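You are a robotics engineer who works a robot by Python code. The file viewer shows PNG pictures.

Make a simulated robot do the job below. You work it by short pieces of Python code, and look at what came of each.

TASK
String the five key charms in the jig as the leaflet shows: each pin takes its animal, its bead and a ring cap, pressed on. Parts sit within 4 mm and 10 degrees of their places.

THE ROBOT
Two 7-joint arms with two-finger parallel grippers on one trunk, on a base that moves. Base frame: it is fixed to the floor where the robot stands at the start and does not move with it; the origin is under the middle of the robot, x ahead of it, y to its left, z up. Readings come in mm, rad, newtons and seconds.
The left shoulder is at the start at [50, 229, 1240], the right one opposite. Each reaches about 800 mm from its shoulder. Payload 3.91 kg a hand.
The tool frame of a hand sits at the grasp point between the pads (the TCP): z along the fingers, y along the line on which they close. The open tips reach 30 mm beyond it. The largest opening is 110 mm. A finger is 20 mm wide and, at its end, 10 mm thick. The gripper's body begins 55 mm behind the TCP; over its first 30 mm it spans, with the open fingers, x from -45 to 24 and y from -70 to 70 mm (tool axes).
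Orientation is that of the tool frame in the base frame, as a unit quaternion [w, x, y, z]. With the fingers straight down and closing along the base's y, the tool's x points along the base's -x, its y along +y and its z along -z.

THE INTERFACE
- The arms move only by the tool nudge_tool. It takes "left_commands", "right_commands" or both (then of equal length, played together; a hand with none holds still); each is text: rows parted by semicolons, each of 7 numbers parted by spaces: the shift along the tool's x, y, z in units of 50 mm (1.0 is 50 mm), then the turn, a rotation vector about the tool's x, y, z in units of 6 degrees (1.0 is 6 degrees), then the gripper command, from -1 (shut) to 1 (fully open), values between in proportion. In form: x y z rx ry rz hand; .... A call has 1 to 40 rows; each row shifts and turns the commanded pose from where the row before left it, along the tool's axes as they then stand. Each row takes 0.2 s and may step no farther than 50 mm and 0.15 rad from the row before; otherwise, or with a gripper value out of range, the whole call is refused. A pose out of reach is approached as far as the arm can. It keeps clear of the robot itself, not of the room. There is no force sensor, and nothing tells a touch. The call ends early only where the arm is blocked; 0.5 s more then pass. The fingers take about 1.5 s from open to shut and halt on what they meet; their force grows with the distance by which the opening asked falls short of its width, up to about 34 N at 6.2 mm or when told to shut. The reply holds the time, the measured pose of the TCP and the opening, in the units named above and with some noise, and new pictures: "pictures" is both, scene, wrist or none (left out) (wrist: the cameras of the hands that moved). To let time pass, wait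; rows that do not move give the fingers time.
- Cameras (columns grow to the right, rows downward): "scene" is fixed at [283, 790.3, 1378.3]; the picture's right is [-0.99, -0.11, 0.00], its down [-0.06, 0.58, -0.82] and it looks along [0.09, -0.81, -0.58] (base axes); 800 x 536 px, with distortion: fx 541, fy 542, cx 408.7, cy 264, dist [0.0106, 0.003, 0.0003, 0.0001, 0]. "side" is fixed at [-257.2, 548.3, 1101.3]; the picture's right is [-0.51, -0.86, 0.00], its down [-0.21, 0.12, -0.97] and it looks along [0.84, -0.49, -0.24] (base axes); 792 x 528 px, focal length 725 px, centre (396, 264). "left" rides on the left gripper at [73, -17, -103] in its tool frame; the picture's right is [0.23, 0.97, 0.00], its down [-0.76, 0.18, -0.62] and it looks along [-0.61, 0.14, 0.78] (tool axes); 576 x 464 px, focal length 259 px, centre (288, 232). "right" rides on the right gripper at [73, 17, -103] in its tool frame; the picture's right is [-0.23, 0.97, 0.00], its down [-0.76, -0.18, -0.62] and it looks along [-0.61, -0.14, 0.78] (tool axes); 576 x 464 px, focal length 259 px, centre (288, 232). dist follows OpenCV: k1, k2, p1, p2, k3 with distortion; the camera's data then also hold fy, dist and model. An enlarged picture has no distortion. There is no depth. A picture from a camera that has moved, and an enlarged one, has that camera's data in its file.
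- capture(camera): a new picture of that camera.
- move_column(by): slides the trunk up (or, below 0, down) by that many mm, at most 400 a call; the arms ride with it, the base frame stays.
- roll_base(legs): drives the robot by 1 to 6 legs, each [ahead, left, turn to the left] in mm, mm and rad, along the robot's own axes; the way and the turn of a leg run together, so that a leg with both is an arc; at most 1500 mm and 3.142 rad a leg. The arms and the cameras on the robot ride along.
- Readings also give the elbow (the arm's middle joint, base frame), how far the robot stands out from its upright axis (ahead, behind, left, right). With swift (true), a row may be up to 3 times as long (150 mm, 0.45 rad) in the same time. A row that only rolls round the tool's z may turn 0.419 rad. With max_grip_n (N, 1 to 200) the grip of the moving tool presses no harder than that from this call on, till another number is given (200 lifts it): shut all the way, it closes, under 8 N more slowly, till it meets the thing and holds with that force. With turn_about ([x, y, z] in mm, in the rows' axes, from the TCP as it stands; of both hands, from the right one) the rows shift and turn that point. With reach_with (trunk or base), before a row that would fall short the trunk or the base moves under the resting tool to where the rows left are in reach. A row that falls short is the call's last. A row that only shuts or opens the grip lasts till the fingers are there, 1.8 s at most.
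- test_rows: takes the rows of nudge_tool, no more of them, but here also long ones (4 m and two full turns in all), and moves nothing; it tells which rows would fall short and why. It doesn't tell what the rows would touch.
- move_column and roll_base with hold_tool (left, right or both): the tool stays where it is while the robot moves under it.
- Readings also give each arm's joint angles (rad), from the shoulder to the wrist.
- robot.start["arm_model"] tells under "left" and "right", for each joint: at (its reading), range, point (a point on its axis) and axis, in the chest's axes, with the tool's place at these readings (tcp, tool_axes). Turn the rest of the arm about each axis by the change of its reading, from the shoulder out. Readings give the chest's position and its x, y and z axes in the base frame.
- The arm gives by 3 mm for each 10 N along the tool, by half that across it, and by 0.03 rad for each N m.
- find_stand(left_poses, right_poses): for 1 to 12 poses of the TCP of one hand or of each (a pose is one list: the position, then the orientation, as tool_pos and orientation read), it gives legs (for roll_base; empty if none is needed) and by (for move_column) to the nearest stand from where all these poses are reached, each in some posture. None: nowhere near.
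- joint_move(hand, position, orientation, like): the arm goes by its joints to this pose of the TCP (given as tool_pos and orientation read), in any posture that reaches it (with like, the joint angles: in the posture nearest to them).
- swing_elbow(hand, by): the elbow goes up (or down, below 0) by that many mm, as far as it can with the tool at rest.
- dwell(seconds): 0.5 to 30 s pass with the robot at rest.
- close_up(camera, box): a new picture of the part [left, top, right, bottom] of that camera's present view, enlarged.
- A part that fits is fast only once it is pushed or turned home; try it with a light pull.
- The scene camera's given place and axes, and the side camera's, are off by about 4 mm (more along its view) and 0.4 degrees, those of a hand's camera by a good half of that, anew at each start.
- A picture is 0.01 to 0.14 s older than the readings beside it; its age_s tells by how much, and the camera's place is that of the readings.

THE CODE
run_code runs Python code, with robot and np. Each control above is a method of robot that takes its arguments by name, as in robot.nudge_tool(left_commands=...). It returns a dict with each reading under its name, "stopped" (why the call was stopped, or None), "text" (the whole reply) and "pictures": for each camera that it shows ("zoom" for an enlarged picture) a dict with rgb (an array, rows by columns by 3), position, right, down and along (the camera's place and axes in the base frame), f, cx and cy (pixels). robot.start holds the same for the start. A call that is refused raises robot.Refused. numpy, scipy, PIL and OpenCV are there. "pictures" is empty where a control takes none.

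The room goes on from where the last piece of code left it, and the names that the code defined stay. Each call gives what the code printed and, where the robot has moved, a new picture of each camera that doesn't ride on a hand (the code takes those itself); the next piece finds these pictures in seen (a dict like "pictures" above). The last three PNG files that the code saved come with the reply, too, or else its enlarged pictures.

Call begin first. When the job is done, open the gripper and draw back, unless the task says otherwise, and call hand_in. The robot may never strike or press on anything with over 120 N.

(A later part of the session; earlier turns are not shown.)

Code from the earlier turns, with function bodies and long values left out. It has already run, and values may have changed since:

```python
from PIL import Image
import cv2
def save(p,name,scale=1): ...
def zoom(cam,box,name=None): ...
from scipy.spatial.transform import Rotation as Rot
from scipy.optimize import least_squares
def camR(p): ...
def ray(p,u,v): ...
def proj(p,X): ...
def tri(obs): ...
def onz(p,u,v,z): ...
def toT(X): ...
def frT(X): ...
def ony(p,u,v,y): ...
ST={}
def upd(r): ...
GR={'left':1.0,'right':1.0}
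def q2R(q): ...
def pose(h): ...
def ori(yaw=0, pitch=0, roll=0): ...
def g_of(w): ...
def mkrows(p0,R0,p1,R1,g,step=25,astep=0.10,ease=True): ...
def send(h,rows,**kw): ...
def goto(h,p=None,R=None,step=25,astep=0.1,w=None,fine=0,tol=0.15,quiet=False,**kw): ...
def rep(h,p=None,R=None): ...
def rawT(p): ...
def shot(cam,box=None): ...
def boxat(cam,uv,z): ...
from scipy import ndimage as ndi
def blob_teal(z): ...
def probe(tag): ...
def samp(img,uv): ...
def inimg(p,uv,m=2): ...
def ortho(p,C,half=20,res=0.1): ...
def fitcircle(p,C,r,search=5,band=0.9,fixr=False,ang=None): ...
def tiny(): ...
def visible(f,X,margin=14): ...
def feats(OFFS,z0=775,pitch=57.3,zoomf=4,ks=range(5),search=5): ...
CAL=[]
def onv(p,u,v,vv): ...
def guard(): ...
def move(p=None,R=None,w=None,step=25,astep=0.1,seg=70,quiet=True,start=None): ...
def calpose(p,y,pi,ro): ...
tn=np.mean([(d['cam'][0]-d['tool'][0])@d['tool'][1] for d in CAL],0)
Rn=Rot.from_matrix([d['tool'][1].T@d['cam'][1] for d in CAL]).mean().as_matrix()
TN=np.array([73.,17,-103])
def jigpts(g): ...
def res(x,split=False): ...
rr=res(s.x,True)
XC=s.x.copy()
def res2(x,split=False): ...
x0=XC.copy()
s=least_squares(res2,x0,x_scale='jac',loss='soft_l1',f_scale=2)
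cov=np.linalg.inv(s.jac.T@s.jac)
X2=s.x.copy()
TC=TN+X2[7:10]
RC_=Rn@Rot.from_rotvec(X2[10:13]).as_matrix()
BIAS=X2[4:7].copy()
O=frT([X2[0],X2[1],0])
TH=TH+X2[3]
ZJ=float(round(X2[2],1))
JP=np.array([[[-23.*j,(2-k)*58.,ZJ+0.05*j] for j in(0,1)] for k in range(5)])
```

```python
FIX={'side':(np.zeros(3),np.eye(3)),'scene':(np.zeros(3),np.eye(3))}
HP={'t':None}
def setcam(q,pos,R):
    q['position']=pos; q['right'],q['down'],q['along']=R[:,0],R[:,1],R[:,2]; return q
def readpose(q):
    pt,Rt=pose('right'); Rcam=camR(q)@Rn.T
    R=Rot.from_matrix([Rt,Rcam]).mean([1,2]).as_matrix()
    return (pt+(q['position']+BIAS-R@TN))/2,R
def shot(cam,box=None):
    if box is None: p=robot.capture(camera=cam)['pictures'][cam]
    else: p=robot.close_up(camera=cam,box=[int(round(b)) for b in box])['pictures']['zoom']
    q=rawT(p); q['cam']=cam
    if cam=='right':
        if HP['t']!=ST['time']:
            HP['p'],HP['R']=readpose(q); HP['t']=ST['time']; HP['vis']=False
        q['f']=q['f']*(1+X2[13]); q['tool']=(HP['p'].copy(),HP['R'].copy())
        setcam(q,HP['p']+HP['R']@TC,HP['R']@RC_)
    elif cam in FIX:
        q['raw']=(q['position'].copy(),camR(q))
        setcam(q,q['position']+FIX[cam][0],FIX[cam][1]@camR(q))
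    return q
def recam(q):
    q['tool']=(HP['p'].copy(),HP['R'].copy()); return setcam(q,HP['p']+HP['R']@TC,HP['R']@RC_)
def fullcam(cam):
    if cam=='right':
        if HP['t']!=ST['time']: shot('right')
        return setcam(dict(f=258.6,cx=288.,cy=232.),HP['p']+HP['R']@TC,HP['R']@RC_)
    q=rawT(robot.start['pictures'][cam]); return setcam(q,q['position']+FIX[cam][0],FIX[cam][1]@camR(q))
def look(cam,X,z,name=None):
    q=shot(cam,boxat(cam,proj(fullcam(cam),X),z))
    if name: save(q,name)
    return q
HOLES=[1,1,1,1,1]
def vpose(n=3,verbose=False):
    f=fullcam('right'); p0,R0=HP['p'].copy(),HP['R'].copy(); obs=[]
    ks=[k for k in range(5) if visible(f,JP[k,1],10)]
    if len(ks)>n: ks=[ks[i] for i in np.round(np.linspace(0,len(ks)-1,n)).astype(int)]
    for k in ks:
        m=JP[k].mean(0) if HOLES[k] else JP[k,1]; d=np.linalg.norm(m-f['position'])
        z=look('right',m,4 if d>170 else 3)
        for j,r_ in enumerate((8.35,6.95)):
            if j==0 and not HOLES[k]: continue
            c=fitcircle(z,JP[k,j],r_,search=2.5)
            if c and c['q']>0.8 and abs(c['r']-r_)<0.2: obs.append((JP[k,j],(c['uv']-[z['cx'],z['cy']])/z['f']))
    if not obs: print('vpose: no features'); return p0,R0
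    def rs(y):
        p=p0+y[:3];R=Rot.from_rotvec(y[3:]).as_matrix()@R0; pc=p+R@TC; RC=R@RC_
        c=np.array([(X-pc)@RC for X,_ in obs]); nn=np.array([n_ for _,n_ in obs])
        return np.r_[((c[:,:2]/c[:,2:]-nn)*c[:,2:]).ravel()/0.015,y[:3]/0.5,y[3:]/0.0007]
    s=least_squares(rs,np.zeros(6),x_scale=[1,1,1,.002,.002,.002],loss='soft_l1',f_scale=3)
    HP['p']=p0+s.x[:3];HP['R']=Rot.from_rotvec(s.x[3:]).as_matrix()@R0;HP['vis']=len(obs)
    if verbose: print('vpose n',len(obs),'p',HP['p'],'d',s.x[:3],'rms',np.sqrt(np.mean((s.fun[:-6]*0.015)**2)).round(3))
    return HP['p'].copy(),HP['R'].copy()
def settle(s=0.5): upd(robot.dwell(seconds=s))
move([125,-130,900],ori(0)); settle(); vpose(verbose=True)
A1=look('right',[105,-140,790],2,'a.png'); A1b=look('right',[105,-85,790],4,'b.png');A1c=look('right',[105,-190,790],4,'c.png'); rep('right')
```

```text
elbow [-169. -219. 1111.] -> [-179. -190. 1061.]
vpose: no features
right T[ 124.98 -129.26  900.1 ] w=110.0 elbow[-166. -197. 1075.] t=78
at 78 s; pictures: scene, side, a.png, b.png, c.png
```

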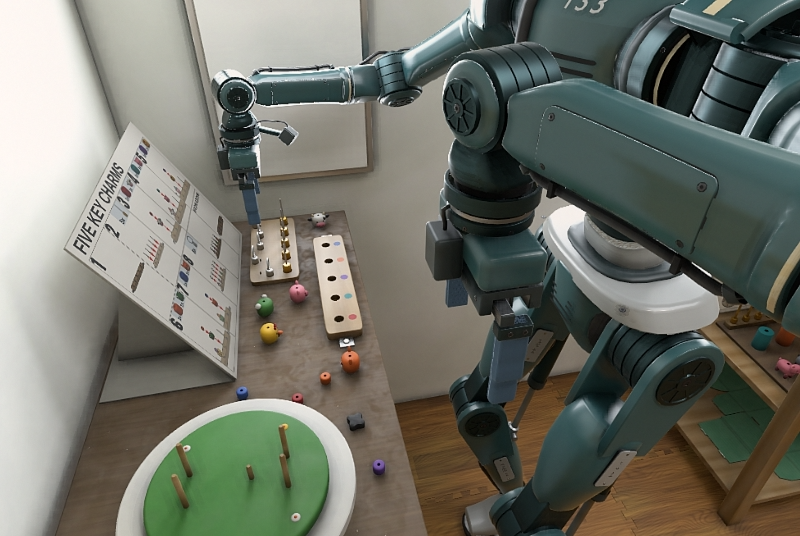

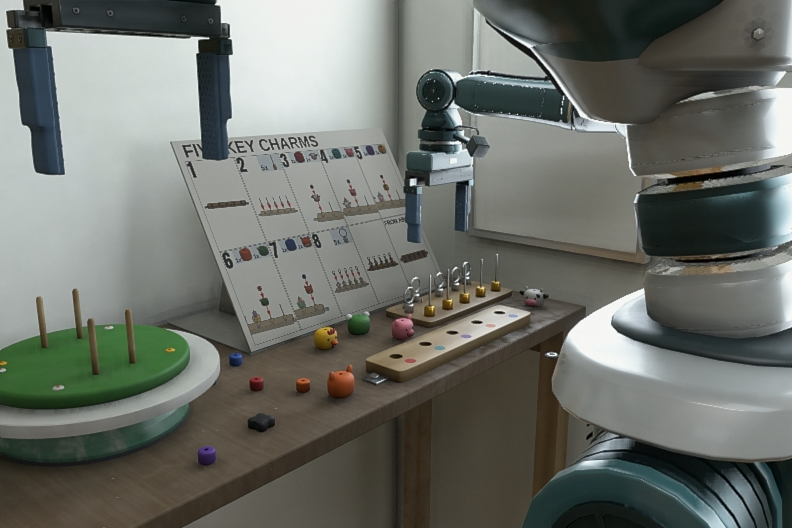

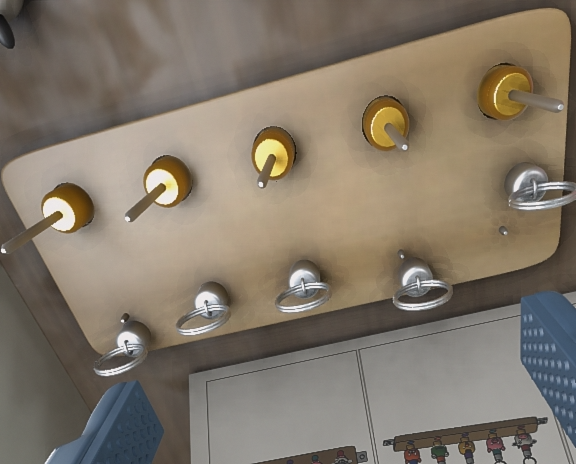

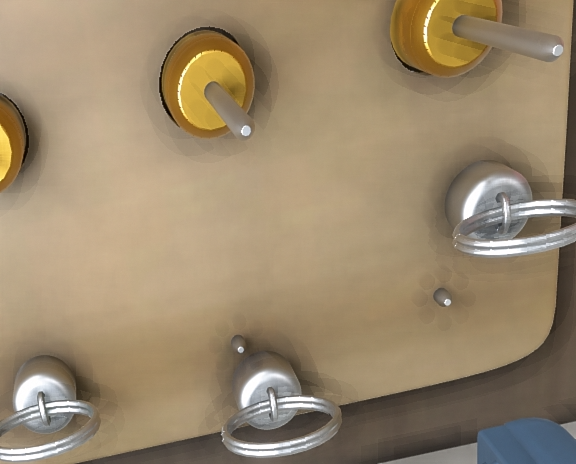

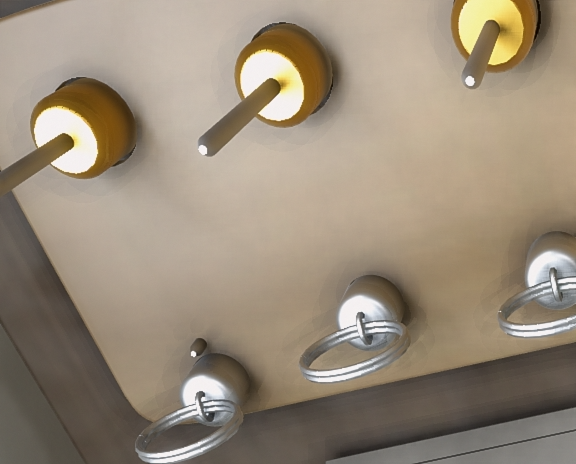

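```python
def cyl(p,C,r,z0,z1,band=1.5,tilt=(0,0),wtol=0.35,dbg=False):
    # C: (u,v) of the axis at z=(z0+z1)/2 ; returns n (2), c=n.X, half width, strength
    zm=(z0+z1)/2; C=np.array([C[0],C[1],zm],float); d=C[:2]-p['position'][:2]; D=np.linalg.norm(d); d=d/D; n=np.array([-d[1],d[0],0])
    k=1/np.sqrt(1-(r/D)**2); ra=r*k; res=0.025
    t=np.arange(-(ra+band+1),ra+band+1,res); zs=np.linspace(z0,z1,25)-zm
    X=C+zs[:,None,None]*np.array([tilt[0],tilt[1],1.])+t[None,:,None]*n
    uv=proj(p,X)
    if not inimg(p,uv).all(): return None
    pr=samp(p['rgb'].astype(np.float32),uv)
    px=np.linalg.norm(uv[12,-1]-uv[12,0])/(t[-1]-t[0]); sg=0.6/px/res
    g=np.linalg.norm(np.gradient(ndi.gaussian_filter1d(pr,sg,axis=1),axis=1),axis=-1); g=np.median(g,0)/res/px
    best=None; G=lambda x:np.interp(x,t,g)
    cs=np.arange(-band,band,res); ws=np.arange(ra-wtol,ra+wtol+1e-6,res)
    S=np.sqrt(G(cs[:,None]-ws)*G(cs[:,None]+ws)); i,j=np.unravel_index(S.argmax(),S.shape)
    if dbg: return t,g,pr
    return dict(n=n[:2],c=n[:2]@C[:2]+cs[i],off=cs[i],hw=ws[j]/k,s=S[i,j],z=zm)
def cross(ms):
    ms=[m for m in ms if m]; A=np.array([m['n'] for m in ms]); b=np.array([m['c'] for m in ms])
    x=np.linalg.lstsq(A,b,rcond=None)[0]; return x,A@x-b
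def draw(p,items,name,scale=1):
    im=cv2.resize(p['rgb'],None,fx=scale,fy=scale,interpolation=cv2.INTER_CUBIC).copy()
    for X,col in items:
        uv=proj(p,np.atleast_2d(X))*scale-0.5
        for a in uv:
            if abs(a).max()<5000: cv2.circle(im,(int(a[0]*16),int(a[1]*16)),12 if len(uv)>1 else 32,col,-1,cv2.LINE_AA,4)
    if name: Image.fromarray(im).save(name)
    return im
def ring(C,r,n=36):
    th=np.linspace(0,2*np.pi,n,endpoint=False); return np.array(C,float)+r*np.stack([np.cos(th),np.sin(th),0*th],-1)
def mosaic(ims,name,cols=2):
    ims=[i['rgb'] if isinstance(i,dict) else i for i in ims]
    H=max(i.shape[0] for i in ims);W=max(i.shape[1] for i in ims); rows=-(-len(ims)//cols)
    M=np.zeros((H*rows,W*cols,3),np.uint8)
    for k,i in enumerate(ims): M[k//cols*H:k//cols*H+i.shape[0],k%cols*W:k%cols*W+i.shape[1]]=i
    Image.fromarray(M).save(name)
tipsA=[onz(A1,*uv,832) for uv in [(559,107),(404,147),(261,185),(130,220),(4,251)]]
print(np.array(tipsA))
VW=[]
for P in ([60,-75,905],[60,-185,905]):
    move(P,ori(0)); settle(); vpose(verbose=True)
    VW.append([look('right',[t[0],t[1],812],4) for t in tipsA])
mosaic([draw(VW[0][i],[(tipsA[i],(255,0,0))],None) for i in (0,3)]+[draw(VW[1][i],[(tipsA[i],(255,0,0))],None) for i in (1,4)],'a.png')
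```

```text
[[  79.63  -52.69  832.  ]
 [  79.63  -96.1   832.  ]
 [  79.91 -139.51  832.  ]
 [  80.25 -182.5   832.  ]
 [  79.84 -226.61  832.  ]]
vpose n 2 p [ 62.31 -75.19 906.32] d [-0.22  0.13 -0.05] rms 0.006
  elbow [-227. -236. 1084.] -> [-230. -199. 1039.]
  elbow [-236. -216. 1049.] -> [-224. -157. 1000.]
vpose: no features
at 85 s; pictures: scene, side, a.png
```

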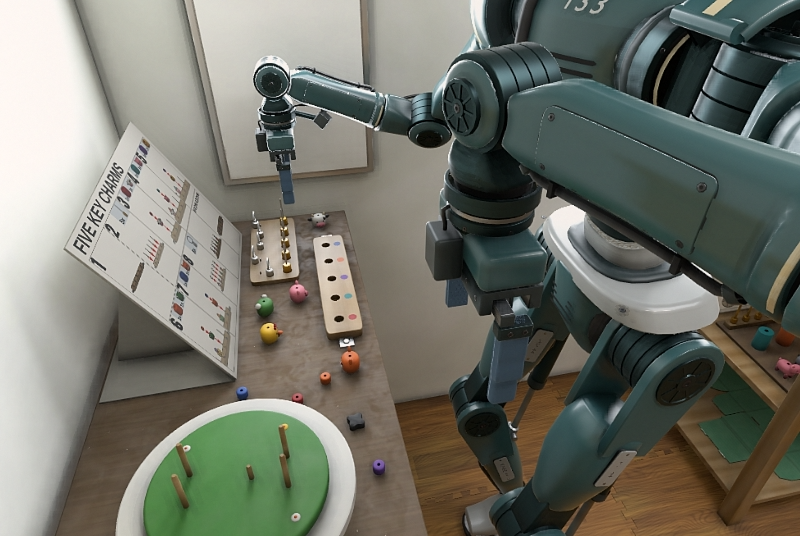

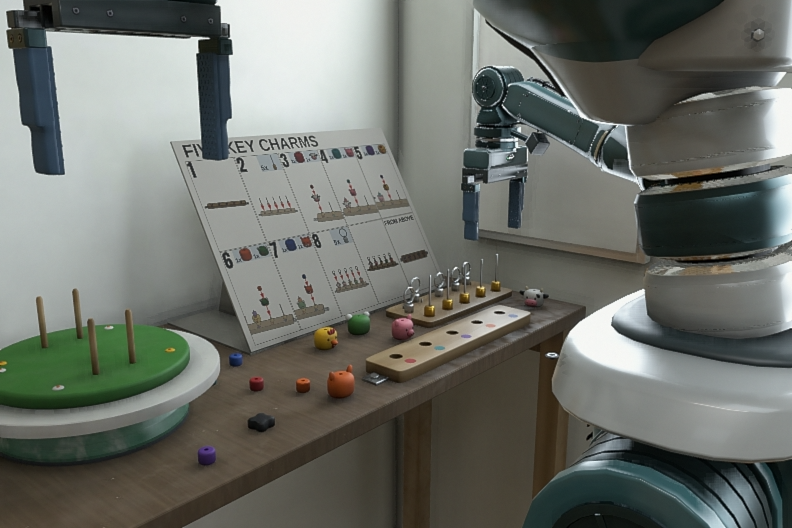

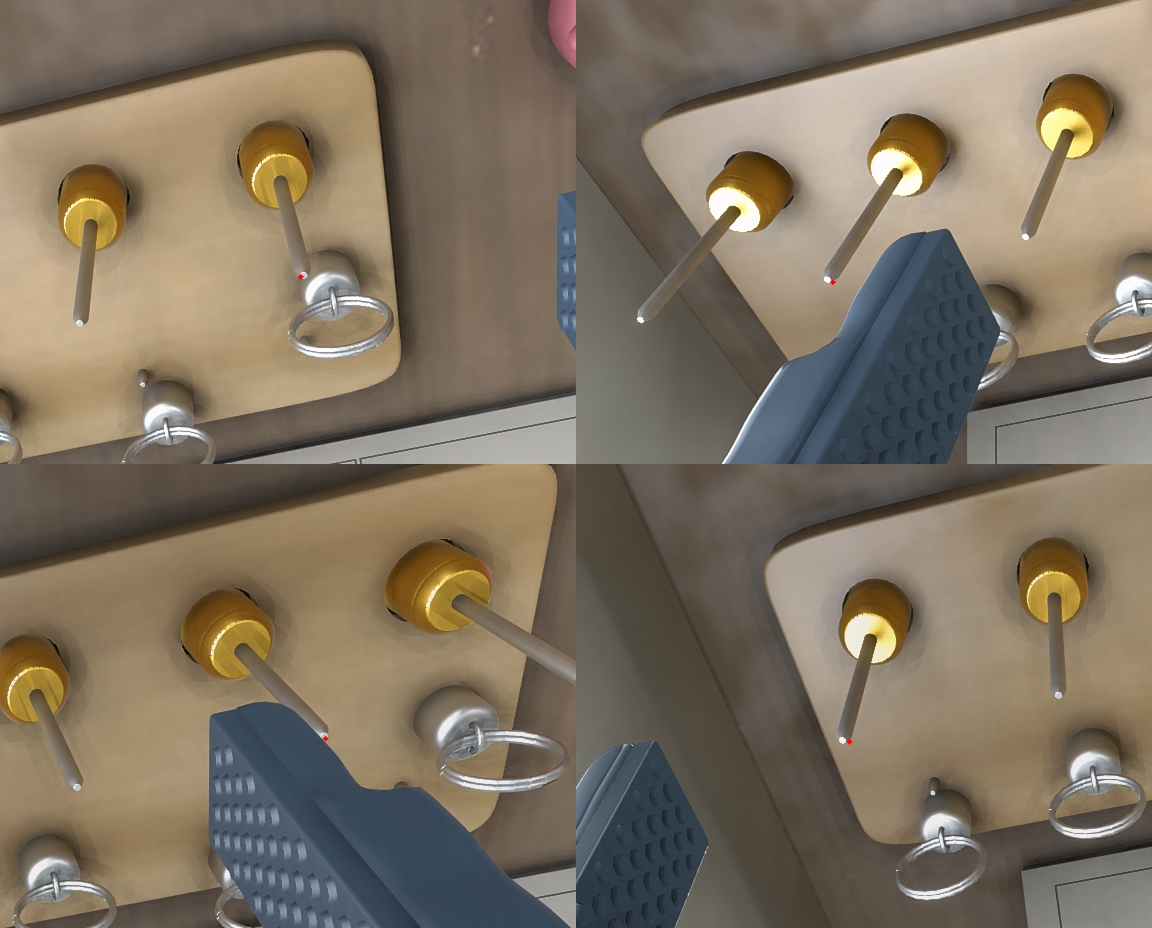

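```python
def tipblob(p,X,rad=14):
    uv=proj(p,X); a=p['rgb'].astype(float).min(-1); x0,y0=int(uv[0]),int(uv[1])
    if not inimg(p,uv,rad+1): return None
    w=ndi.gaussian_filter(a[y0-rad:y0+rad+1,x0-rad:x0+rad+1],1.0); i,j=np.unravel_index(w.argmax(),w.shape)
    m=w>(w.max()+np.median(w))/2+0.15*(w.max()-np.median(w)); lab,_=ndi.label(m); yy,xx=np.nonzero(lab==lab[i,j])
    return np.array([xx.mean()+x0-rad+.5,yy.mean()+y0-rad+.5]),len(xx),w.max()
VW2=[]
for P in ([35,-170,900],[35,-60,880],[45,0,900]):
    move(P,ori(0)); settle(); vpose(verbose=True)
    VW2.append([look('right',[t[0],t[1],822],5) for t in tipsA])
ims=[]
for i,t in enumerate(tipsA):
    for V in VW2+[VW[0]]:
        b=tipblob(V[i],t); print(i,b and (b[0],b[1],round(b[2]),onz(V[i],*b[0],832)))
        uv=proj(V[i],t).astype(int); ims.append(cv2.resize(np.pad(V[i]['rgb'],((200,200),(200,200),(0,0)))[uv[1]+170:uv[1]+230,uv[0]+170:uv[0]+230],(120,120)))
mosaic(ims,'a.png',4)
```

```text
vpose n 3 p [  35.58 -169.75  898.64] d [ 0.   -0.94  0.08] rms 0.003
vpose n 6 p [ 34.88 -61.57 881.1 ] d [-0.29  0.96 -0.27] rms 0.005
vpose n 6 p [ 45.07   0.56 899.35] d [ 0.09 -0.28  0.28] rms 0.007
0 (array([316.12, 256.57]), 94, 247, array([ 78.65, -53.33, 832.  ]))
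0 (array([296.36, 267.25]), 44, 214, array([ 79.  , -52.02, 832.  ]))
0 (array([282.63, 261.06]), 39, 215, array([ 79.18, -51.66, 832.  ]))
0 (array([311.61, 286.34]), 70, 250, array([ 82.04, -51.01, 832.  ]))
1 (array([322.7, 252.7]), 15, 138, array([ 78.01, -94.27, 832.  ]))
1 (array([283.96, 269.33]), 46, 238, array([ 79.04, -95.72, 832.  ]))
1 (array([276.02, 265.37]), 126, 52, array([ 79.43, -94.63, 832.  ]))
1 (array([283.18, 275.06]), 25, 228, array([ 79.29, -95.96, 832.  ]))
2 (array([292.17, 260.79]), 51, 234, array([  79.05, -140.22,  832.  ]))
2 (array([273.6 , 268.31]), 48, 254, array([  79.02, -139.39,  832.  ]))
2 (array([263.98, 263.92]), 33, 246, array([  79.22, -139.1 ,  832.  ]))
2 (array([265.37, 276.98]), 23, 251, array([  79.42, -139.61,  832.  ]))
3 (array([277.78, 262.41]), 43, 224, array([  79.15, -183.87,  832.  ]))
3 (array([272.61, 276.81]), 144, 55, array([  81.18, -181.35,  832.  ]))
3 (array([249.82, 264.94]), 41, 253, array([  79.24, -182.81,  832.  ]))
3 (array([251.26, 279.66]), 25, 250, array([  79.41, -183.32,  832.  ]))
4 (array([271.67, 265.5 ]), 41, 247, array([  79.13, -227.54,  832.  ]))
4 (array([252.71, 271.01]), 39, 247, array([  79.17, -226.9 ,  832.  ]))
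4 (array([246.97, 266.32]), 34, 237, array([  79.26, -226.63,  832.  ]))
4 (array([240.54, 283.62]), 24, 237, array([  79.33, -226.95,  832.  ]))
at 90 s; pictures: scene, side, a.png
```

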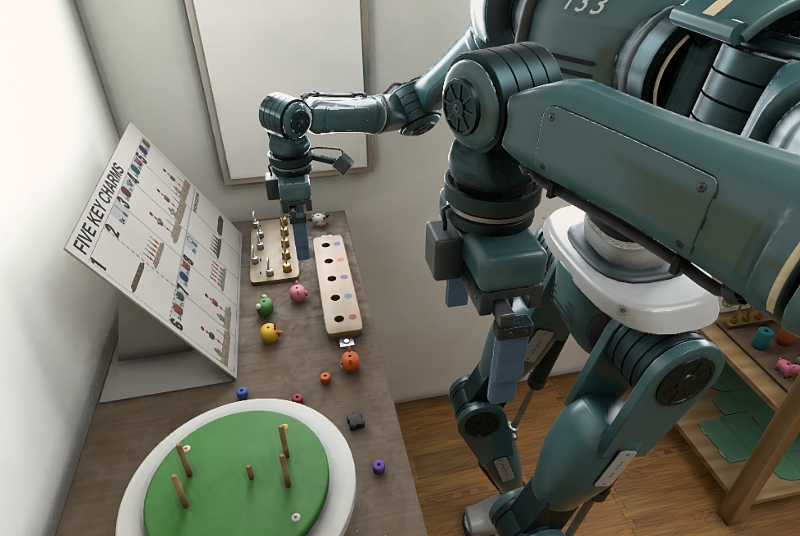

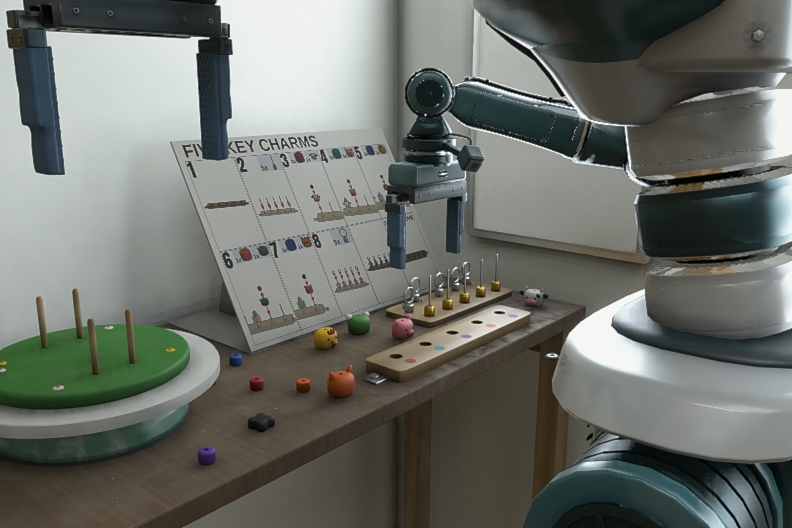

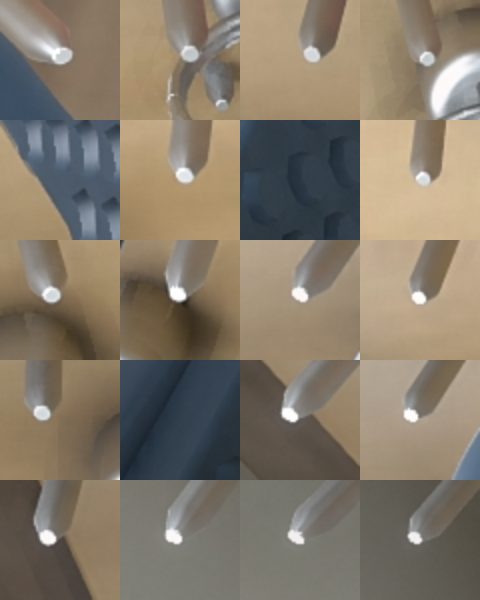

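```python
good={0:[1,2],1:[1,3],2:[0,1,2,3],3:[0,2,3],4:[0,1,2,3]}
AV=VW2+[VW[0]]; TIP=[]
for i,t in enumerate(tipsA):
    X,e=tri([(AV[j][i],*tipblob(AV[j][i],t)[0]) for j in good[i]]); print(i,X,e); TIP.append(X)
ZT=np.mean([TIP[i][2] for i in(2,3,4)])
TIP=np.array([np.mean([onz(AV[j][i],*tipblob(AV[j][i],tipsA[i])[0],ZT) for j in good[i]],0) for i in range(5)]); print(TIP)
move([45,0,960],ori(0)); settle()
FO={}
for cam in('side','scene'):
    FIX[cam]=(np.zeros(3),np.eye(3)); obs=[]; off=np.array([5.,-4,0])
    for k in range(5):
        z=look(cam,JP[k].mean(0)+off,6)
        for j,r_ in enumerate((8.35,6.95)):
            c=fitcircle(z,JP[k,j]+off,r_,search=4,band=1.2)
            print(cam,k,j,c and (c['C']-JP[k,j],round(c['r'],2),round(c['q'],2)))
            if c and c['q']>0.7: obs.append((JP[k,j],c['uv'],z))
    FO[cam]=obs
FZ={cam:look(cam,TIP[2]+[5,-4,-15],6) for cam in FO}
mosaic([draw(FZ[c],[(t+[5,-4,0],(255,0,0)) for t in TIP],None) for c in FZ],'a.png',2)
```

```text
0 [ 79.83 -52.07 830.94] [0.01, 0.01]
1 [ 79.9  -96.15 830.84] [0.06, 0.06]
2 [  79.95 -140.13  830.8 ] [0.07, 0.02, 0.04, 0.07]
3 [  79.93 -184.07  830.9 ] [0.03, 0.01, 0.03]
4 [  79.83 -227.93  831.06] [0.05, 0.06, 0.02, 0.07]
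[[  79.84  -52.07  830.92]
 [  79.85  -96.13  830.92]
 [  79.88 -140.09  830.92]
 [  79.92 -184.06  830.92]
 [  79.92 -228.07  830.92]]
side 0 0 (array([ 3.78, -1.53,  0.  ]), np.float64(8.47), np.float64(1.0))
side 0 1 (array([ 3.37, -1.3 ,  0.  ]), np.float64(7.21), np.float64(0.98))
side 1 0 (array([ 3.95, -2.14,  0.  ]), np.float64(8.46), np.float64(1.0))
side 1 1 (array([ 3.54, -1.87,  0.  ]), np.float64(7.24), np.float64(0.91))
side 2 0 (array([ 4.14, -2.75,  0.  ]), np.float64(8.44), np.float64(1.0))
side 2 1 (array([ 3.72, -2.47,  0.  ]), np.float64(7.22), np.float64(0.92))
side 3 0 (array([ 4.31, -3.4 ,  0.  ]), np.float64(8.43), np.float64(1.0))
side 3 1 (array([ 3.89, -3.08,  0.  ]), np.float64(7.26), np.float64(0.82))
side 4 0 (array([ 4.48, -4.02,  0.  ]), np.float64(8.4), np.float64(0.97))
side 4 1 (array([ 4.02, -3.7 ,  0.  ]), np.float64(7.29), np.float64(0.78))
scene 0 0 (array([ 4.62, -4.04,  0.  ]), np.float64(8.36), np.float64(1.0))
scene 0 1 (array([ 4.79, -4.04,  0.  ]), np.float64(7.05), np.float64(1.0))
scene 1 0 (array([ 4.79, -3.75,  0.  ]), np.float64(8.35), np.float64(0.99))
scene 1 1 (array([ 4.96, -3.71,  0.  ]), np.float64(7.07), np.float64(1.0))
scene 2 0 (array([ 4.91, -3.28,  0.  ]), np.float64(8.36), np.float64(1.0))
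scene 2 1 (array([ 5.06, -3.25,  0.  ]), np.float64(7.05), np.float64(1.0))
scene 3 0 (array([ 5.11, -2.87,  0.  ]), np.float64(8.35), np.float64(0.99))
scene 3 1 (array([ 5.27, -2.79,  0.  ]), np.float64(7.09), np.float64(0.98))
scene 4 0 (array([ 5.29, -2.46,  0.  ]), np.float64(8.34), np.float64(1.0))
scene 4 1 (array([ 5.46, -2.44,  0.  ]), np.float64(7.08), np.float64(0.95))
at 92 s; pictures: scene, side, a.png
```

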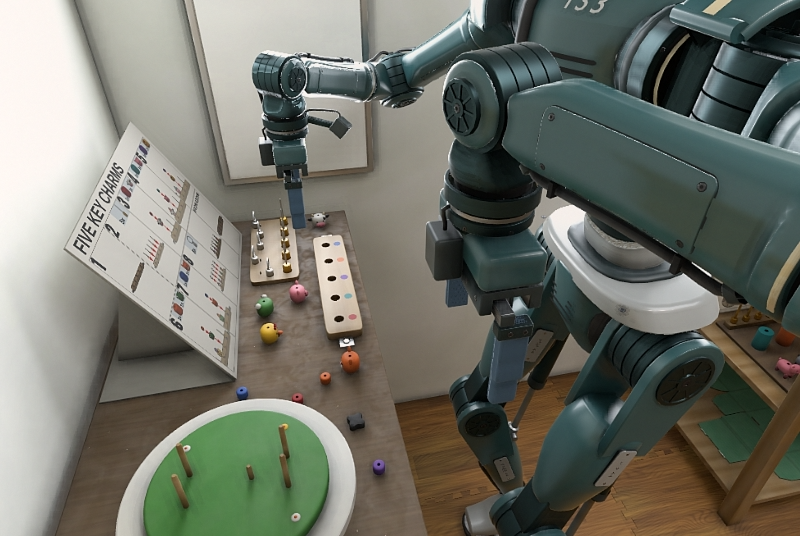

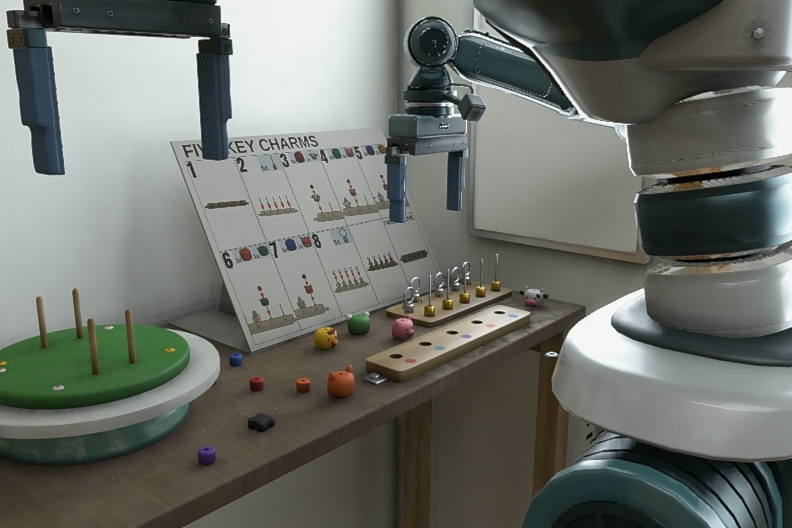

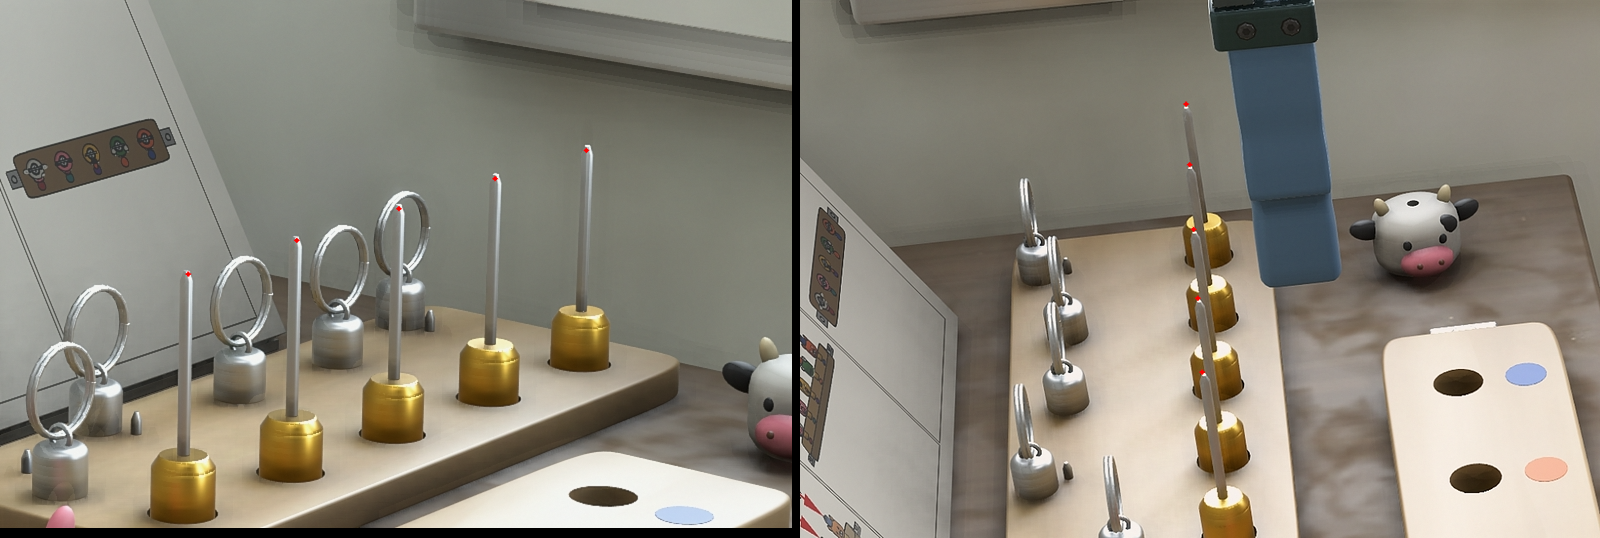

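```python
PINS=np.array([[79.88,-52.08-44*k] for k in range(5)])
tipuv={'side':[(188,271),(297,236.5),(400,204.5),(497,174),(588,145.5)],'scene':[(405,374),(400,300),(396,230),(391,166),(387,104)]}
for cam in('side','scene'):
    z=FZ[cam]; st=[]
    for k in range(5):
        X=onv(z,*tipuv[cam][k],PINS[k][1]) if cam=='scene' else onz(z,*tipuv[cam][k],ZT)
        o,d=ray(z,*tipuv[cam][k]); P3=np.r_[PINS[k]+[5,-4],ZT]; X=o+d*((P3-o)@d)
        for za,zb in((815,826),(790,800)):
            m=cyl(z,X[:2],1.5,za,zb,band=1.5)
            if m and abs(m['hw']-1.5)<0.2 and not(cam=='scene' and za==790 and k>0):
                Xm=np.r_[X[:2]+m['n']*m['off'],m['z']]; st.append((k,proj(z,Xm))); print(cam,k,za,round(m['off'],2),round(m['hw'],2),round(m['s'],1))
    def rs(y):
        dR=Rot.from_rotvec(y[3:]).as_matrix(); out=[]
        def cm(z): return setcam(dict(z),z['raw'][0]+y[:3],dR@z['raw'][1])
        for X,uv,zz in FO[cam]: out+=list((proj(cm(zz),X)-uv)/(0.15 if X[0]==0 else 0.7))
        c=cm(z)
        for k,uv in st:
            a,b=proj(c,[[*PINS[k],790],[*PINS[k],830]]); t=(b-a)/np.linalg.norm(b-a); out.append((t[0]*(uv-a)[1]-t[1]*(uv-a)[0])/0.3)
        for k in range(5): out.append((proj(c,[*PINS[k],ZT])-tipuv[cam][k])[1]/1.5)
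        return np.r_[out,y[:3]/6,y[3:]/0.008]
    s=least_squares(rs,np.zeros(6),x_scale=[1,1,1,.001,.001,.001],loss='soft_l1'); print(cam,s.x[:3],np.degrees(s.x[3:]),'\n',s.fun)
    FIX[cam]=(s.x[:3],Rot.from_rotvec(s.x[3:]).as_matrix())
z=look('side',[*PINS[0],800],6)
for za,zb in((770,776),(776,780)): print(cyl(z,PINS[0],8,za,zb))
items=[(np.array([[*PINS[0],h] for h in np.arange(750,835,5)])+[ 7,7,0],(255,0,0))]+[(ring([*PINS[0],h],r_),c) for h,r_,c in((768,8.35,(0,255,0)),(784,6,(0,0,255)))]
z=shot('side',[400,290,460,330]); draw(z,items,'a.png')
```

```text
side 1 815 0.37 1.62 58.4
side 3 815 0.37 1.52 25.3
side 4 815 0.15 1.52 22.0
side [ 5.32 -3.54 -0.44] [ 0.01  0.29 -0.16] 
 [-0.21  0.12  0.35 -0.06 -0.19 -0.    0.42 -0.13  0.37 -0.07  0.42 -0.12 -0.14  0.02  0.35 -0.11 -0.35 -0.08  0.02 -0.13 -0.29 -0.2   0.06 -0.03
  0.29  0.25  0.42  0.36  0.89 -0.59 -0.07  0.02  0.64 -0.35]
scene 0 815 0.4 1.65 39.9
scene 0 790 0.42 1.65 41.7
scene 1 815 0.37 1.67 39.5
scene 2 815 0.65 1.65 43.4
scene 3 815 0.32 1.6 17.4
scene 4 815 0.47 1.52 16.5
scene [0.13 7.69 0.39] [-0.13  0.25 -0.16] 
 [ 0.12 -0.22  0.47  0.08  0.44  0.74  0.45  0.17 -0.89 -0.28  0.07  0.04 -0.31 -0.34  0.2  -0.11  0.06 -0.08  0.29  0.1   0.09  1.06  0.02 -0.52
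  0.05 -0.76 -0.22  0.2   1.15  1.    2.15  0.02  1.28  0.06 -0.27  0.55 -0.35]
{'n': array([0.79, 0.61]), 'c': np.float64(31.077370531333784), 'off': np.float64(0.024999999999994582), 'hw': np.float64(7.9500015480783786), 's': np.float64(66.38815826769235), 'z': 773.0}
{'n': array([0.79, 0.61]), 'c': np.float64(31.027370531333784), 'off': np.float64(-0.02500000000000524), 'hw': np.float64(7.900003096156752), 's': np.float64(63.6047786984948), 'z': 778.0}
at 92 s; pictures: a.png
```

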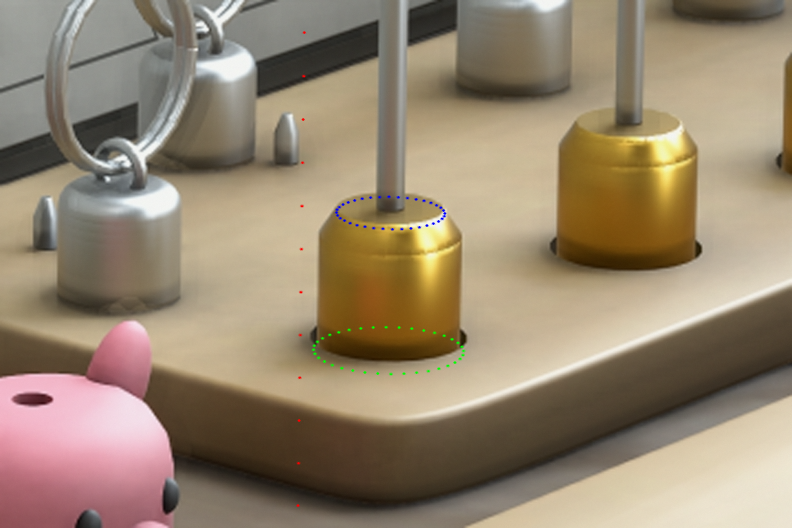

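```python
def rel(dp,dR=None,n=1,hold=0):
    p0,R0=pose('right'); R1=R0 if dR is None else dR@R0
    rows=mkrows(np.zeros(3),R0,np.array(dp,float),R1,GR['right'],step=max(np.linalg.norm(dp)/n+1e-6,1e-6) if n>1 else 25)
    r=send('right',rows+['0 0 0 0 0 0 %.5f'%GR['right']]*hold)
    return r
def servo(P,R,tol=0.12,it=6,verbose=True,nf=2,atol=0.15,ztol=0.4):
    P=np.array(P,float)
    for i in range(it+1):
        p,Rc=vpose(nf); e=P-p; dR=R@Rc.T; ea=np.degrees(Rot.from_matrix(dR).as_rotvec())
        if verbose: print('  servo',i,e,ea,HP['vis'])
        if (np.linalg.norm(e[:2])<tol and abs(e[2])<ztol and np.linalg.norm(ea)<atol) or i==it: break
        rel(e,dR if np.linalg.norm(ea)>atol*0.7 else None); settle(0.6)
    return e
move([0,116,850],ori(0),w=30); settle(1.0)
servo([0,116,850],ori(0),tol=0.05,it=8); rep('right')
def fingerpts(p,R,w):
    return [p+R@np.array([x,s*w/2,30]) for s in(-1,1) for x in(-10,10)]
p,R=vpose(); w=ST['right_gripper_width']
ims=[draw(look(c,p+[0,0,-20],zz),[(X,(255,0,0)) for X in fingerpts(p,R,w)],None) for c,zz in(('side',6),('scene',6),('right',4))]
mosaic(ims,'a.png',2)
```

```text
servo 0 [-1.76  0.24 -2.64] [-0.28  0.13  0.11] 4
  servo 1 [-0.92  0.01  0.04] [ 0.1  -0.46  0.11] 4
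  servo 2 [ 0.32 -0.2   0.05] [ 0.2  -0.01  0.11] 4
  servo 3 [ 0.47  0.2  -0.04] [-0.32  0.11  0.1 ] 4
  servo 4 [-0.69  0.03  0.03] [ 0.2  -0.04 -0.39] 4
  servo 5 [0.79 0.49 0.44] [-0.27  0.09  0.12] 4
  servo 6 [0.57 0.21 0.21] [ 0.21 -0.01  0.12] 4
  servo 7 [ 0.29 -0.87  0.17] [0.2  0.01 0.12] 4
  servo 8 [0.54 0.43 0.16] [-0.3   0.05  0.11] 4
right T[ -1.4  115.74 849.9 ] w=30.2 elbow[-168. -135. 1016.] t=106
at 106 s; pictures: scene, side, a.png
```

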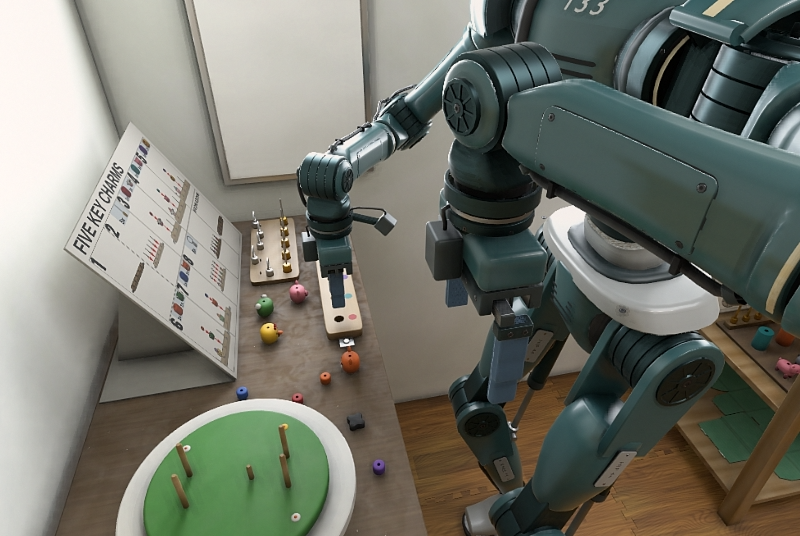

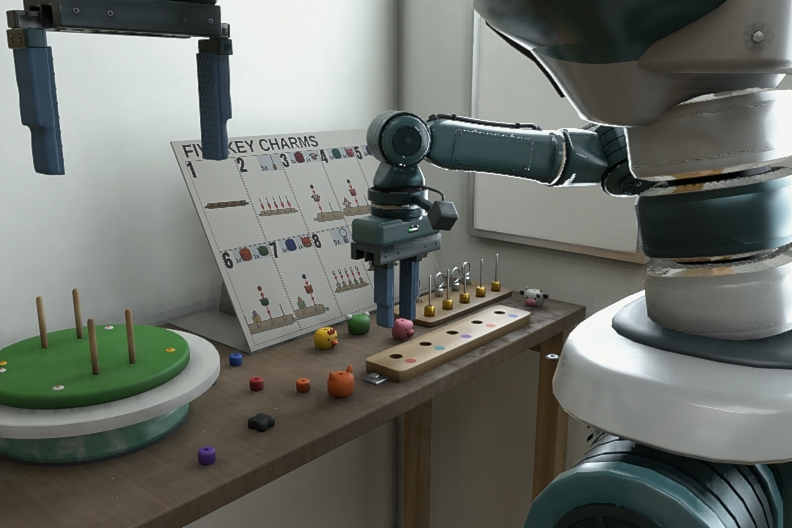

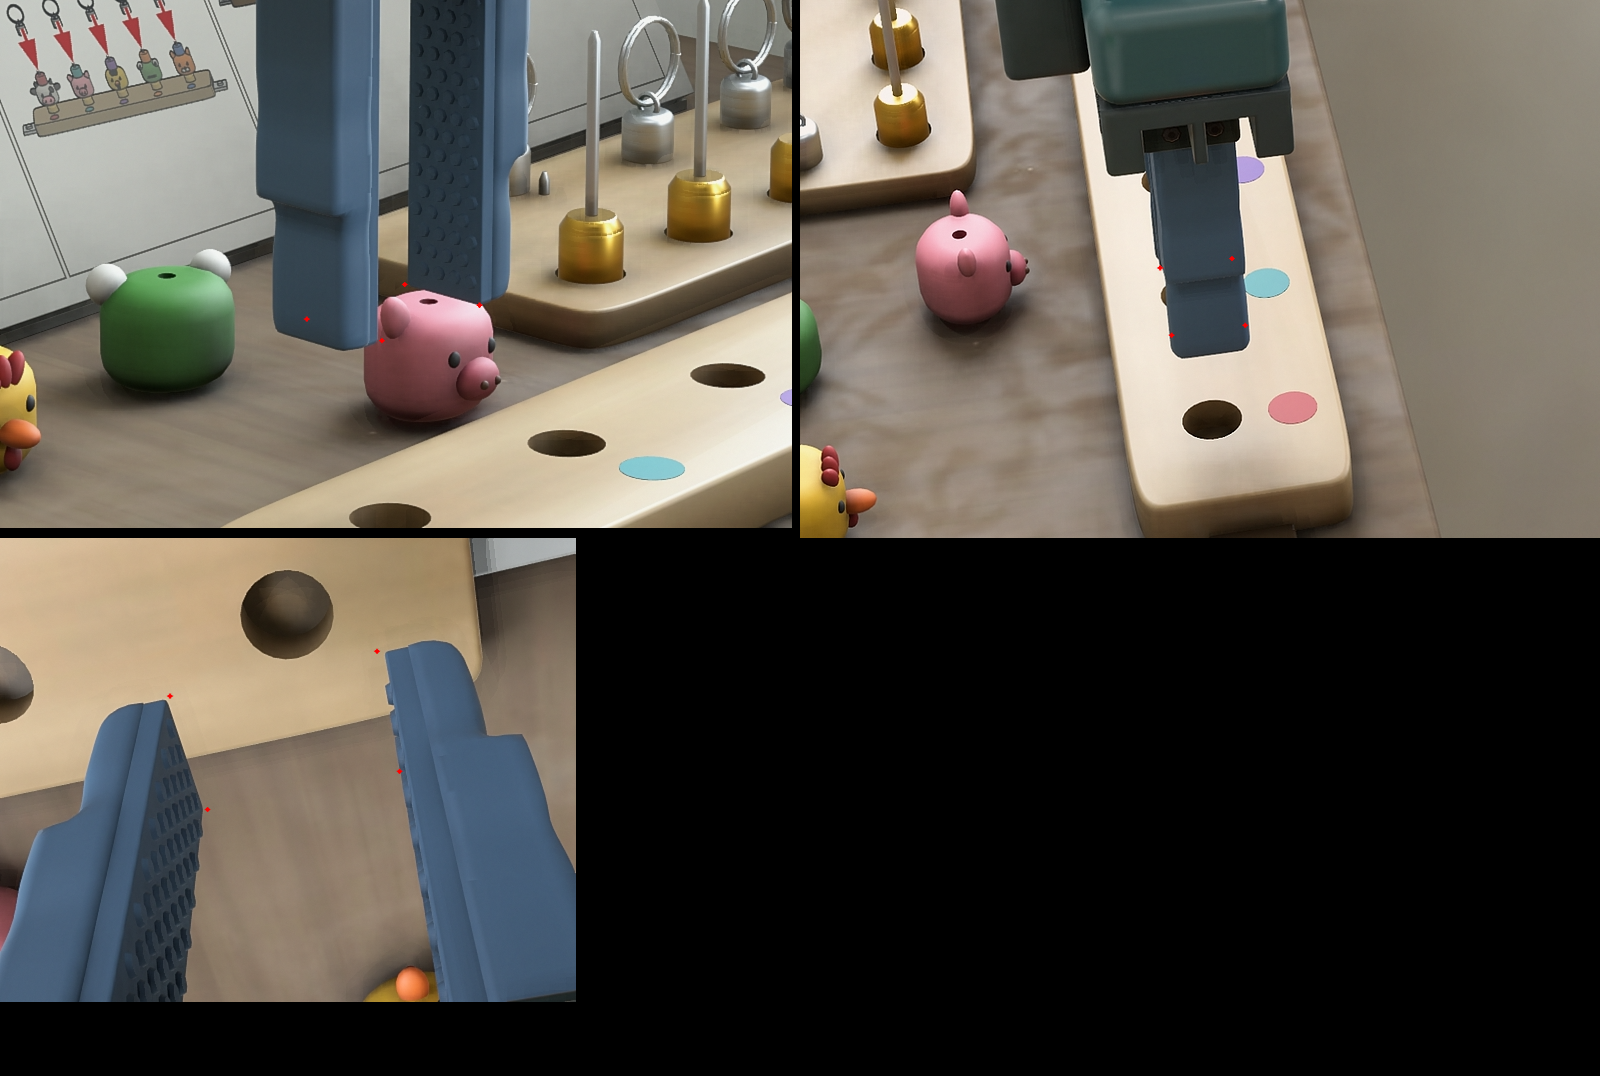

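```python
def st(tag):
    p,R=vpose(2); print(tag,p,np.degrees(Rot.from_matrix(R@ori(0).T).as_rotvec()),np.array2string(np.array(ST['right_joint angles']),precision=3),ST['time'])
st('0')
for d,n in(([0.25,0,0],5),([-0.25,0,0],5),([0,0.25,0],5),([0,-0.25,0],5),([0,0,-2],6)):
    for i in range(n): rel(d); settle(0.6); st(str(d))
tiny()
```

```text
0 [ -0.56 115.58 849.81] [ 0.29 -0.07 -0.12] [ 0.559  0.56  -1.007  1.892  0.77  -1.7    1.028] 105.9
[0.25, 0, 0] [ -0.49 115.66 849.87] [ 0.3  -0.06 -0.11] [ 0.559  0.56  -1.007  1.892  0.77  -1.7    1.028] 106.7
[0.25, 0, 0] [  0.55 115.45 849.84] [ 0.28 -0.06 -0.12] [ 0.56   0.56  -1.007  1.888  0.77  -1.698  1.026] 107.8
[0.25, 0, 0] [  0.49 115.46 849.8 ] [ 0.28 -0.05 -0.12] [ 0.56   0.56  -1.007  1.888  0.77  -1.698  1.026] 108.7
[0.25, 0, 0] [  0.5  115.42 849.8 ] [ 0.28 -0.06 -0.12] [ 0.56   0.56  -1.007  1.888  0.77  -1.698  1.026] 109.6
[0.25, 0, 0] [  0.49 115.43 849.79] [ 0.28 -0.06 -0.12] [ 0.56   0.56  -1.007  1.888  0.77  -1.698  1.026] 110.5
[-0.25, 0, 0] [  0.49 115.44 849.8 ] [ 0.28 -0.06 -0.12] [ 0.56   0.56  -1.007  1.888  0.77  -1.698  1.026] 111.4
[-0.25, 0, 0] [  0.49 115.43 849.8 ] [ 0.28 -0.06 -0.12] [ 0.56   0.56  -1.007  1.888  0.77  -1.698  1.026] 112.3
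[-0.25, 0, 0] [  0.49 115.44 849.8 ] [ 0.28 -0.06 -0.12] [ 0.56   0.56  -1.007  1.888  0.77  -1.698  1.026] 113.2
[-0.25, 0, 0] [  0.49 115.43 849.8 ] [ 0.28 -0.06 -0.12] [ 0.56   0.56  -1.007  1.888  0.77  -1.698  1.026] 114.1
[-0.25, 0, 0] [  0.5  115.44 849.8 ] [ 0.28 -0.06 -0.12] [ 0.56   0.56  -1.007  1.888  0.77  -1.698  1.026] 115.0
[0, 0.25, 0] [  0.5  115.44 849.79] [ 0.28 -0.06 -0.12] [ 0.56   0.56  -1.007  1.888  0.77  -1.698  1.026] 115.9
[0, 0.25, 0] [ -0.61 115.58 849.86] [ 0.31 -0.07 -0.11] [ 0.559  0.56  -1.007  1.892  0.77  -1.7    1.028] 117.1
[0, 0.25, 0] [ -0.25 116.63 849.71] [ 0.25 -0.07 -0.13] [ 0.559  0.559 -1.007  1.89   0.768 -1.7    1.03 ] 118.2
[0, 0.25, 0] [ -0.31 116.57 849.67] [ 0.25 -0.06 -0.13] [ 0.559  0.559 -1.007  1.89   0.768 -1.7    1.03 ] 119.1
[0, 0.25, 0] [ -0.31 116.57 849.68] [ 0.25 -0.07 -0.13] [ 0.559  0.559 -1.007  1.89   0.768 -1.7    1.03 ] 120.0
[0, -0.25, 0] [ -0.3  116.58 849.69] [ 0.26 -0.07 -0.13] [ 0.559  0.559 -1.007  1.89   0.768 -1.7    1.03 ] 120.9
[0, -0.25, 0] [ -0.56 115.52 849.71] [ 0.27 -0.04 -0.12] [ 0.559  0.562 -1.007  1.892  0.77  -1.7    1.028] 122.0
[0, -0.25, 0] [ -0.52 115.6  849.76] [ 0.28 -0.05 -0.12] [ 0.559  0.56  -1.007  1.892  0.77  -1.7    1.028] 122.9
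[0, -0.25, 0] [ -0.53 115.6  849.75] [ 0.28 -0.05 -0.12] [ 0.559  0.56  -1.007  1.892  0.77  -1.7    1.028] 123.8
[0, -0.25, 0] [ -0.53 115.57 849.75] [ 0.28 -0.05 -0.12] [ 0.559  0.56  -1.007  1.892  0.77  -1.7    1.028] 124.7
[0, 0, -2] [ -0.61 115.62 847.66] [ 0.26 -0.08 -0.12] [ 0.555  0.56  -1.009  1.887  0.766 -1.695  1.026] 125.8
[0, 0, -2] [ -0.68 115.65 845.78] [ 0.31 -0.08 -0.11] [ 0.553  0.56  -1.011  1.883  0.763 -1.689  1.025] 126.9
[0, 0, -2] [ -0.73 115.7  843.75] [ 0.31 -0.09 -0.11] [ 0.552  0.559 -1.012  1.878  0.761 -1.684  1.023] 128.0
[0, 0, -2] [ -0.71 115.77 841.72] [ 0.3  -0.06 -0.11] [ 0.548  0.559 -1.014  1.874  0.757 -1.679  1.021] 129.1
[0, 0, -2] [ -0.74 115.82 839.67] [ 0.28 -0.07 -0.12] [ 0.546  0.557 -1.016  1.869  0.754 -1.674  1.019] 130.2
[0, 0, -2] [ -0.61 115.8  837.32] [ 0.29 -0.07 -0.12] [ 0.545  0.557 -1.018  1.864  0.75  -1.669  1.018] 131.4
at 131 s; pictures: scene, side, t.png
```

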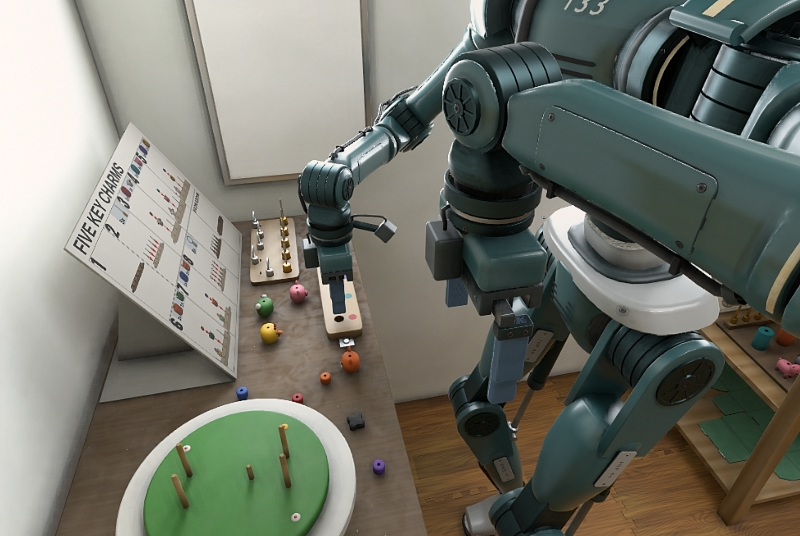

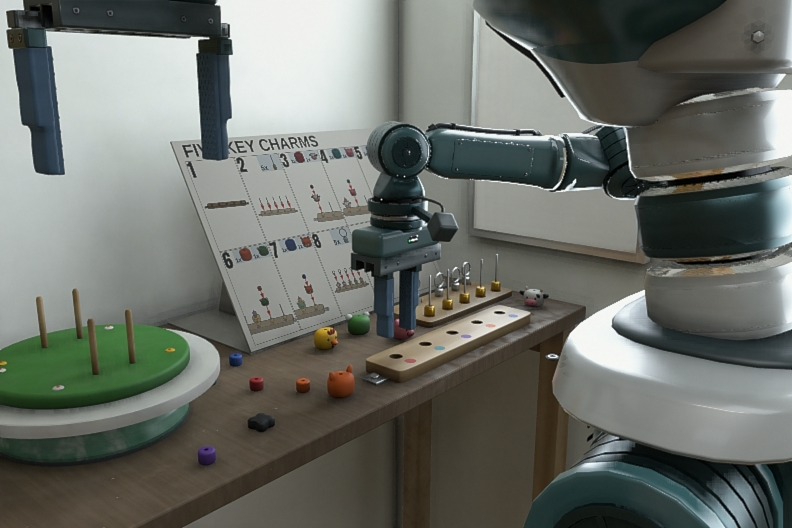

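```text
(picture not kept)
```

```python
def fix(e,dR=None,lift=2.0):
    # precise small correction: by way of a small detour, to pass the dead band
    p0,R0=pose('right'); g=GR['right']; e=np.array(e,float); up=np.array([0,0,lift])
    if dR is None: R1=R2=R0
    else: R2=dR@R0; R1=Rot.from_rotvec(np.radians([0,0,1.5])).as_matrix()@R2
    mid=e+up if abs(e[2]+lift)>1.5 or np.linalg.norm(e[:2])>1.5 else np.r_[e[:2],lift]
    rows=mkrows(np.zeros(3),R0,mid,R1,g)+['0 0 0 0 0 0 %.5f'%g]+mkrows(mid,R1,e,R2,g)
    r=send('right',rows); settle(0.6); return r
def servo(P,R,tol=0.15,it=4,verbose=True,nf=2,atol=0.2,ztol=0.5,meas=None):
    P=np.array(P,float)
    for i in range(it+1):
        p,Rc=vpose(nf) if meas is None else meas(); e=P-p; dR=R@Rc.T; ea=np.degrees(Rot.from_matrix(dR).as_rotvec())
        if verbose: print('  servo',i,e,ea,HP['vis'])
        if (np.linalg.norm(e[:2])<tol and abs(e[2])<ztol and np.linalg.norm(ea)<atol) or i==it: break
        assert np.linalg.norm(e)<6
        fix(e,dR if np.linalg.norm(ea)>atol else None)
    return e
servo([0,116,850-10],ori(0),tol=0.08)
ZS=784.2; ZR=769.5; ZTAB=757.5
def pinpose(k):
    z=look('right',[*PINS[k],ZS],4); c=fitcircle(z,[*PINS[k],ZS],6.0,search=2,band=0.6)
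    d=c['C']-[*PINS[k],ZS]; print('   pin seen',d,round(c['r'],2),round(c['q'],2))
    if c['q']>0.4: HP['p']=HP['p']-d
    return HP['p'].copy(),HP['R'].copy()
move([0,116,890],ori(0)); move([*PINS[0],890],ori(0)); move([*PINS[0],830],ori(0)); settle()
servo([*PINS[0],830],ori(0),meas=lambda:pinpose(0),tol=0.3,ztol=1.2,atol=0.3)
z=look('right',[*PINS[0],ZS],3); mosaic([draw(z,[(ring([*PINS[0],ZS],6),(255,0,0))],None),look('side',[*PINS[0],795],6)],'a.png')
```

```text
servo 0 [0.62 0.2  2.68] [-0.29  0.08  0.12] 4
  servo 1 [-0.63 -0.49 -0.42] [ 0.07  0.03 -0.36] 4
  servo 2 [-0.13 -0.42  0.06] [ 0.05 -0.02  0.07] 4
  servo 3 [ 0.18  0.58 -0.12] [ 0.03 -0.03  0.06] 4
  servo 4 [ 0.29  0.57 -0.19] [ 0.04 -0.04  0.06] 4
   pin seen [ 0.42 -0.01  0.  ] 6.15 0.83
  servo 0 [-1.11  0.01 -0.2 ] [0.03 0.01 0.04] False
   pin seen [-0.24  0.25  0.  ] 6.13 0.83
  servo 1 [-0.16 -0.38  0.27] [ 0.02 -0.02  0.03] False
   pin seen [0.11 0.51 0.  ] 6.15 0.84
  servo 2 [ 0.68 -0.64 -1.28] [ 0.03 -0.02  0.12] False
   pin seen [ 0.19 -0.38  0.  ] 6.11 0.83
  servo 3 [-0.68  0.52  1.2 ] [ 0.08 -0.01  0.02] False
   pin seen [0.41 0.09 0.  ] 6.14 0.82
  servo 4 [ 0.42 -0.92 -0.91] [0.02 0.02 0.15] False
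at 149 s; pictures: scene, side, a.png
```

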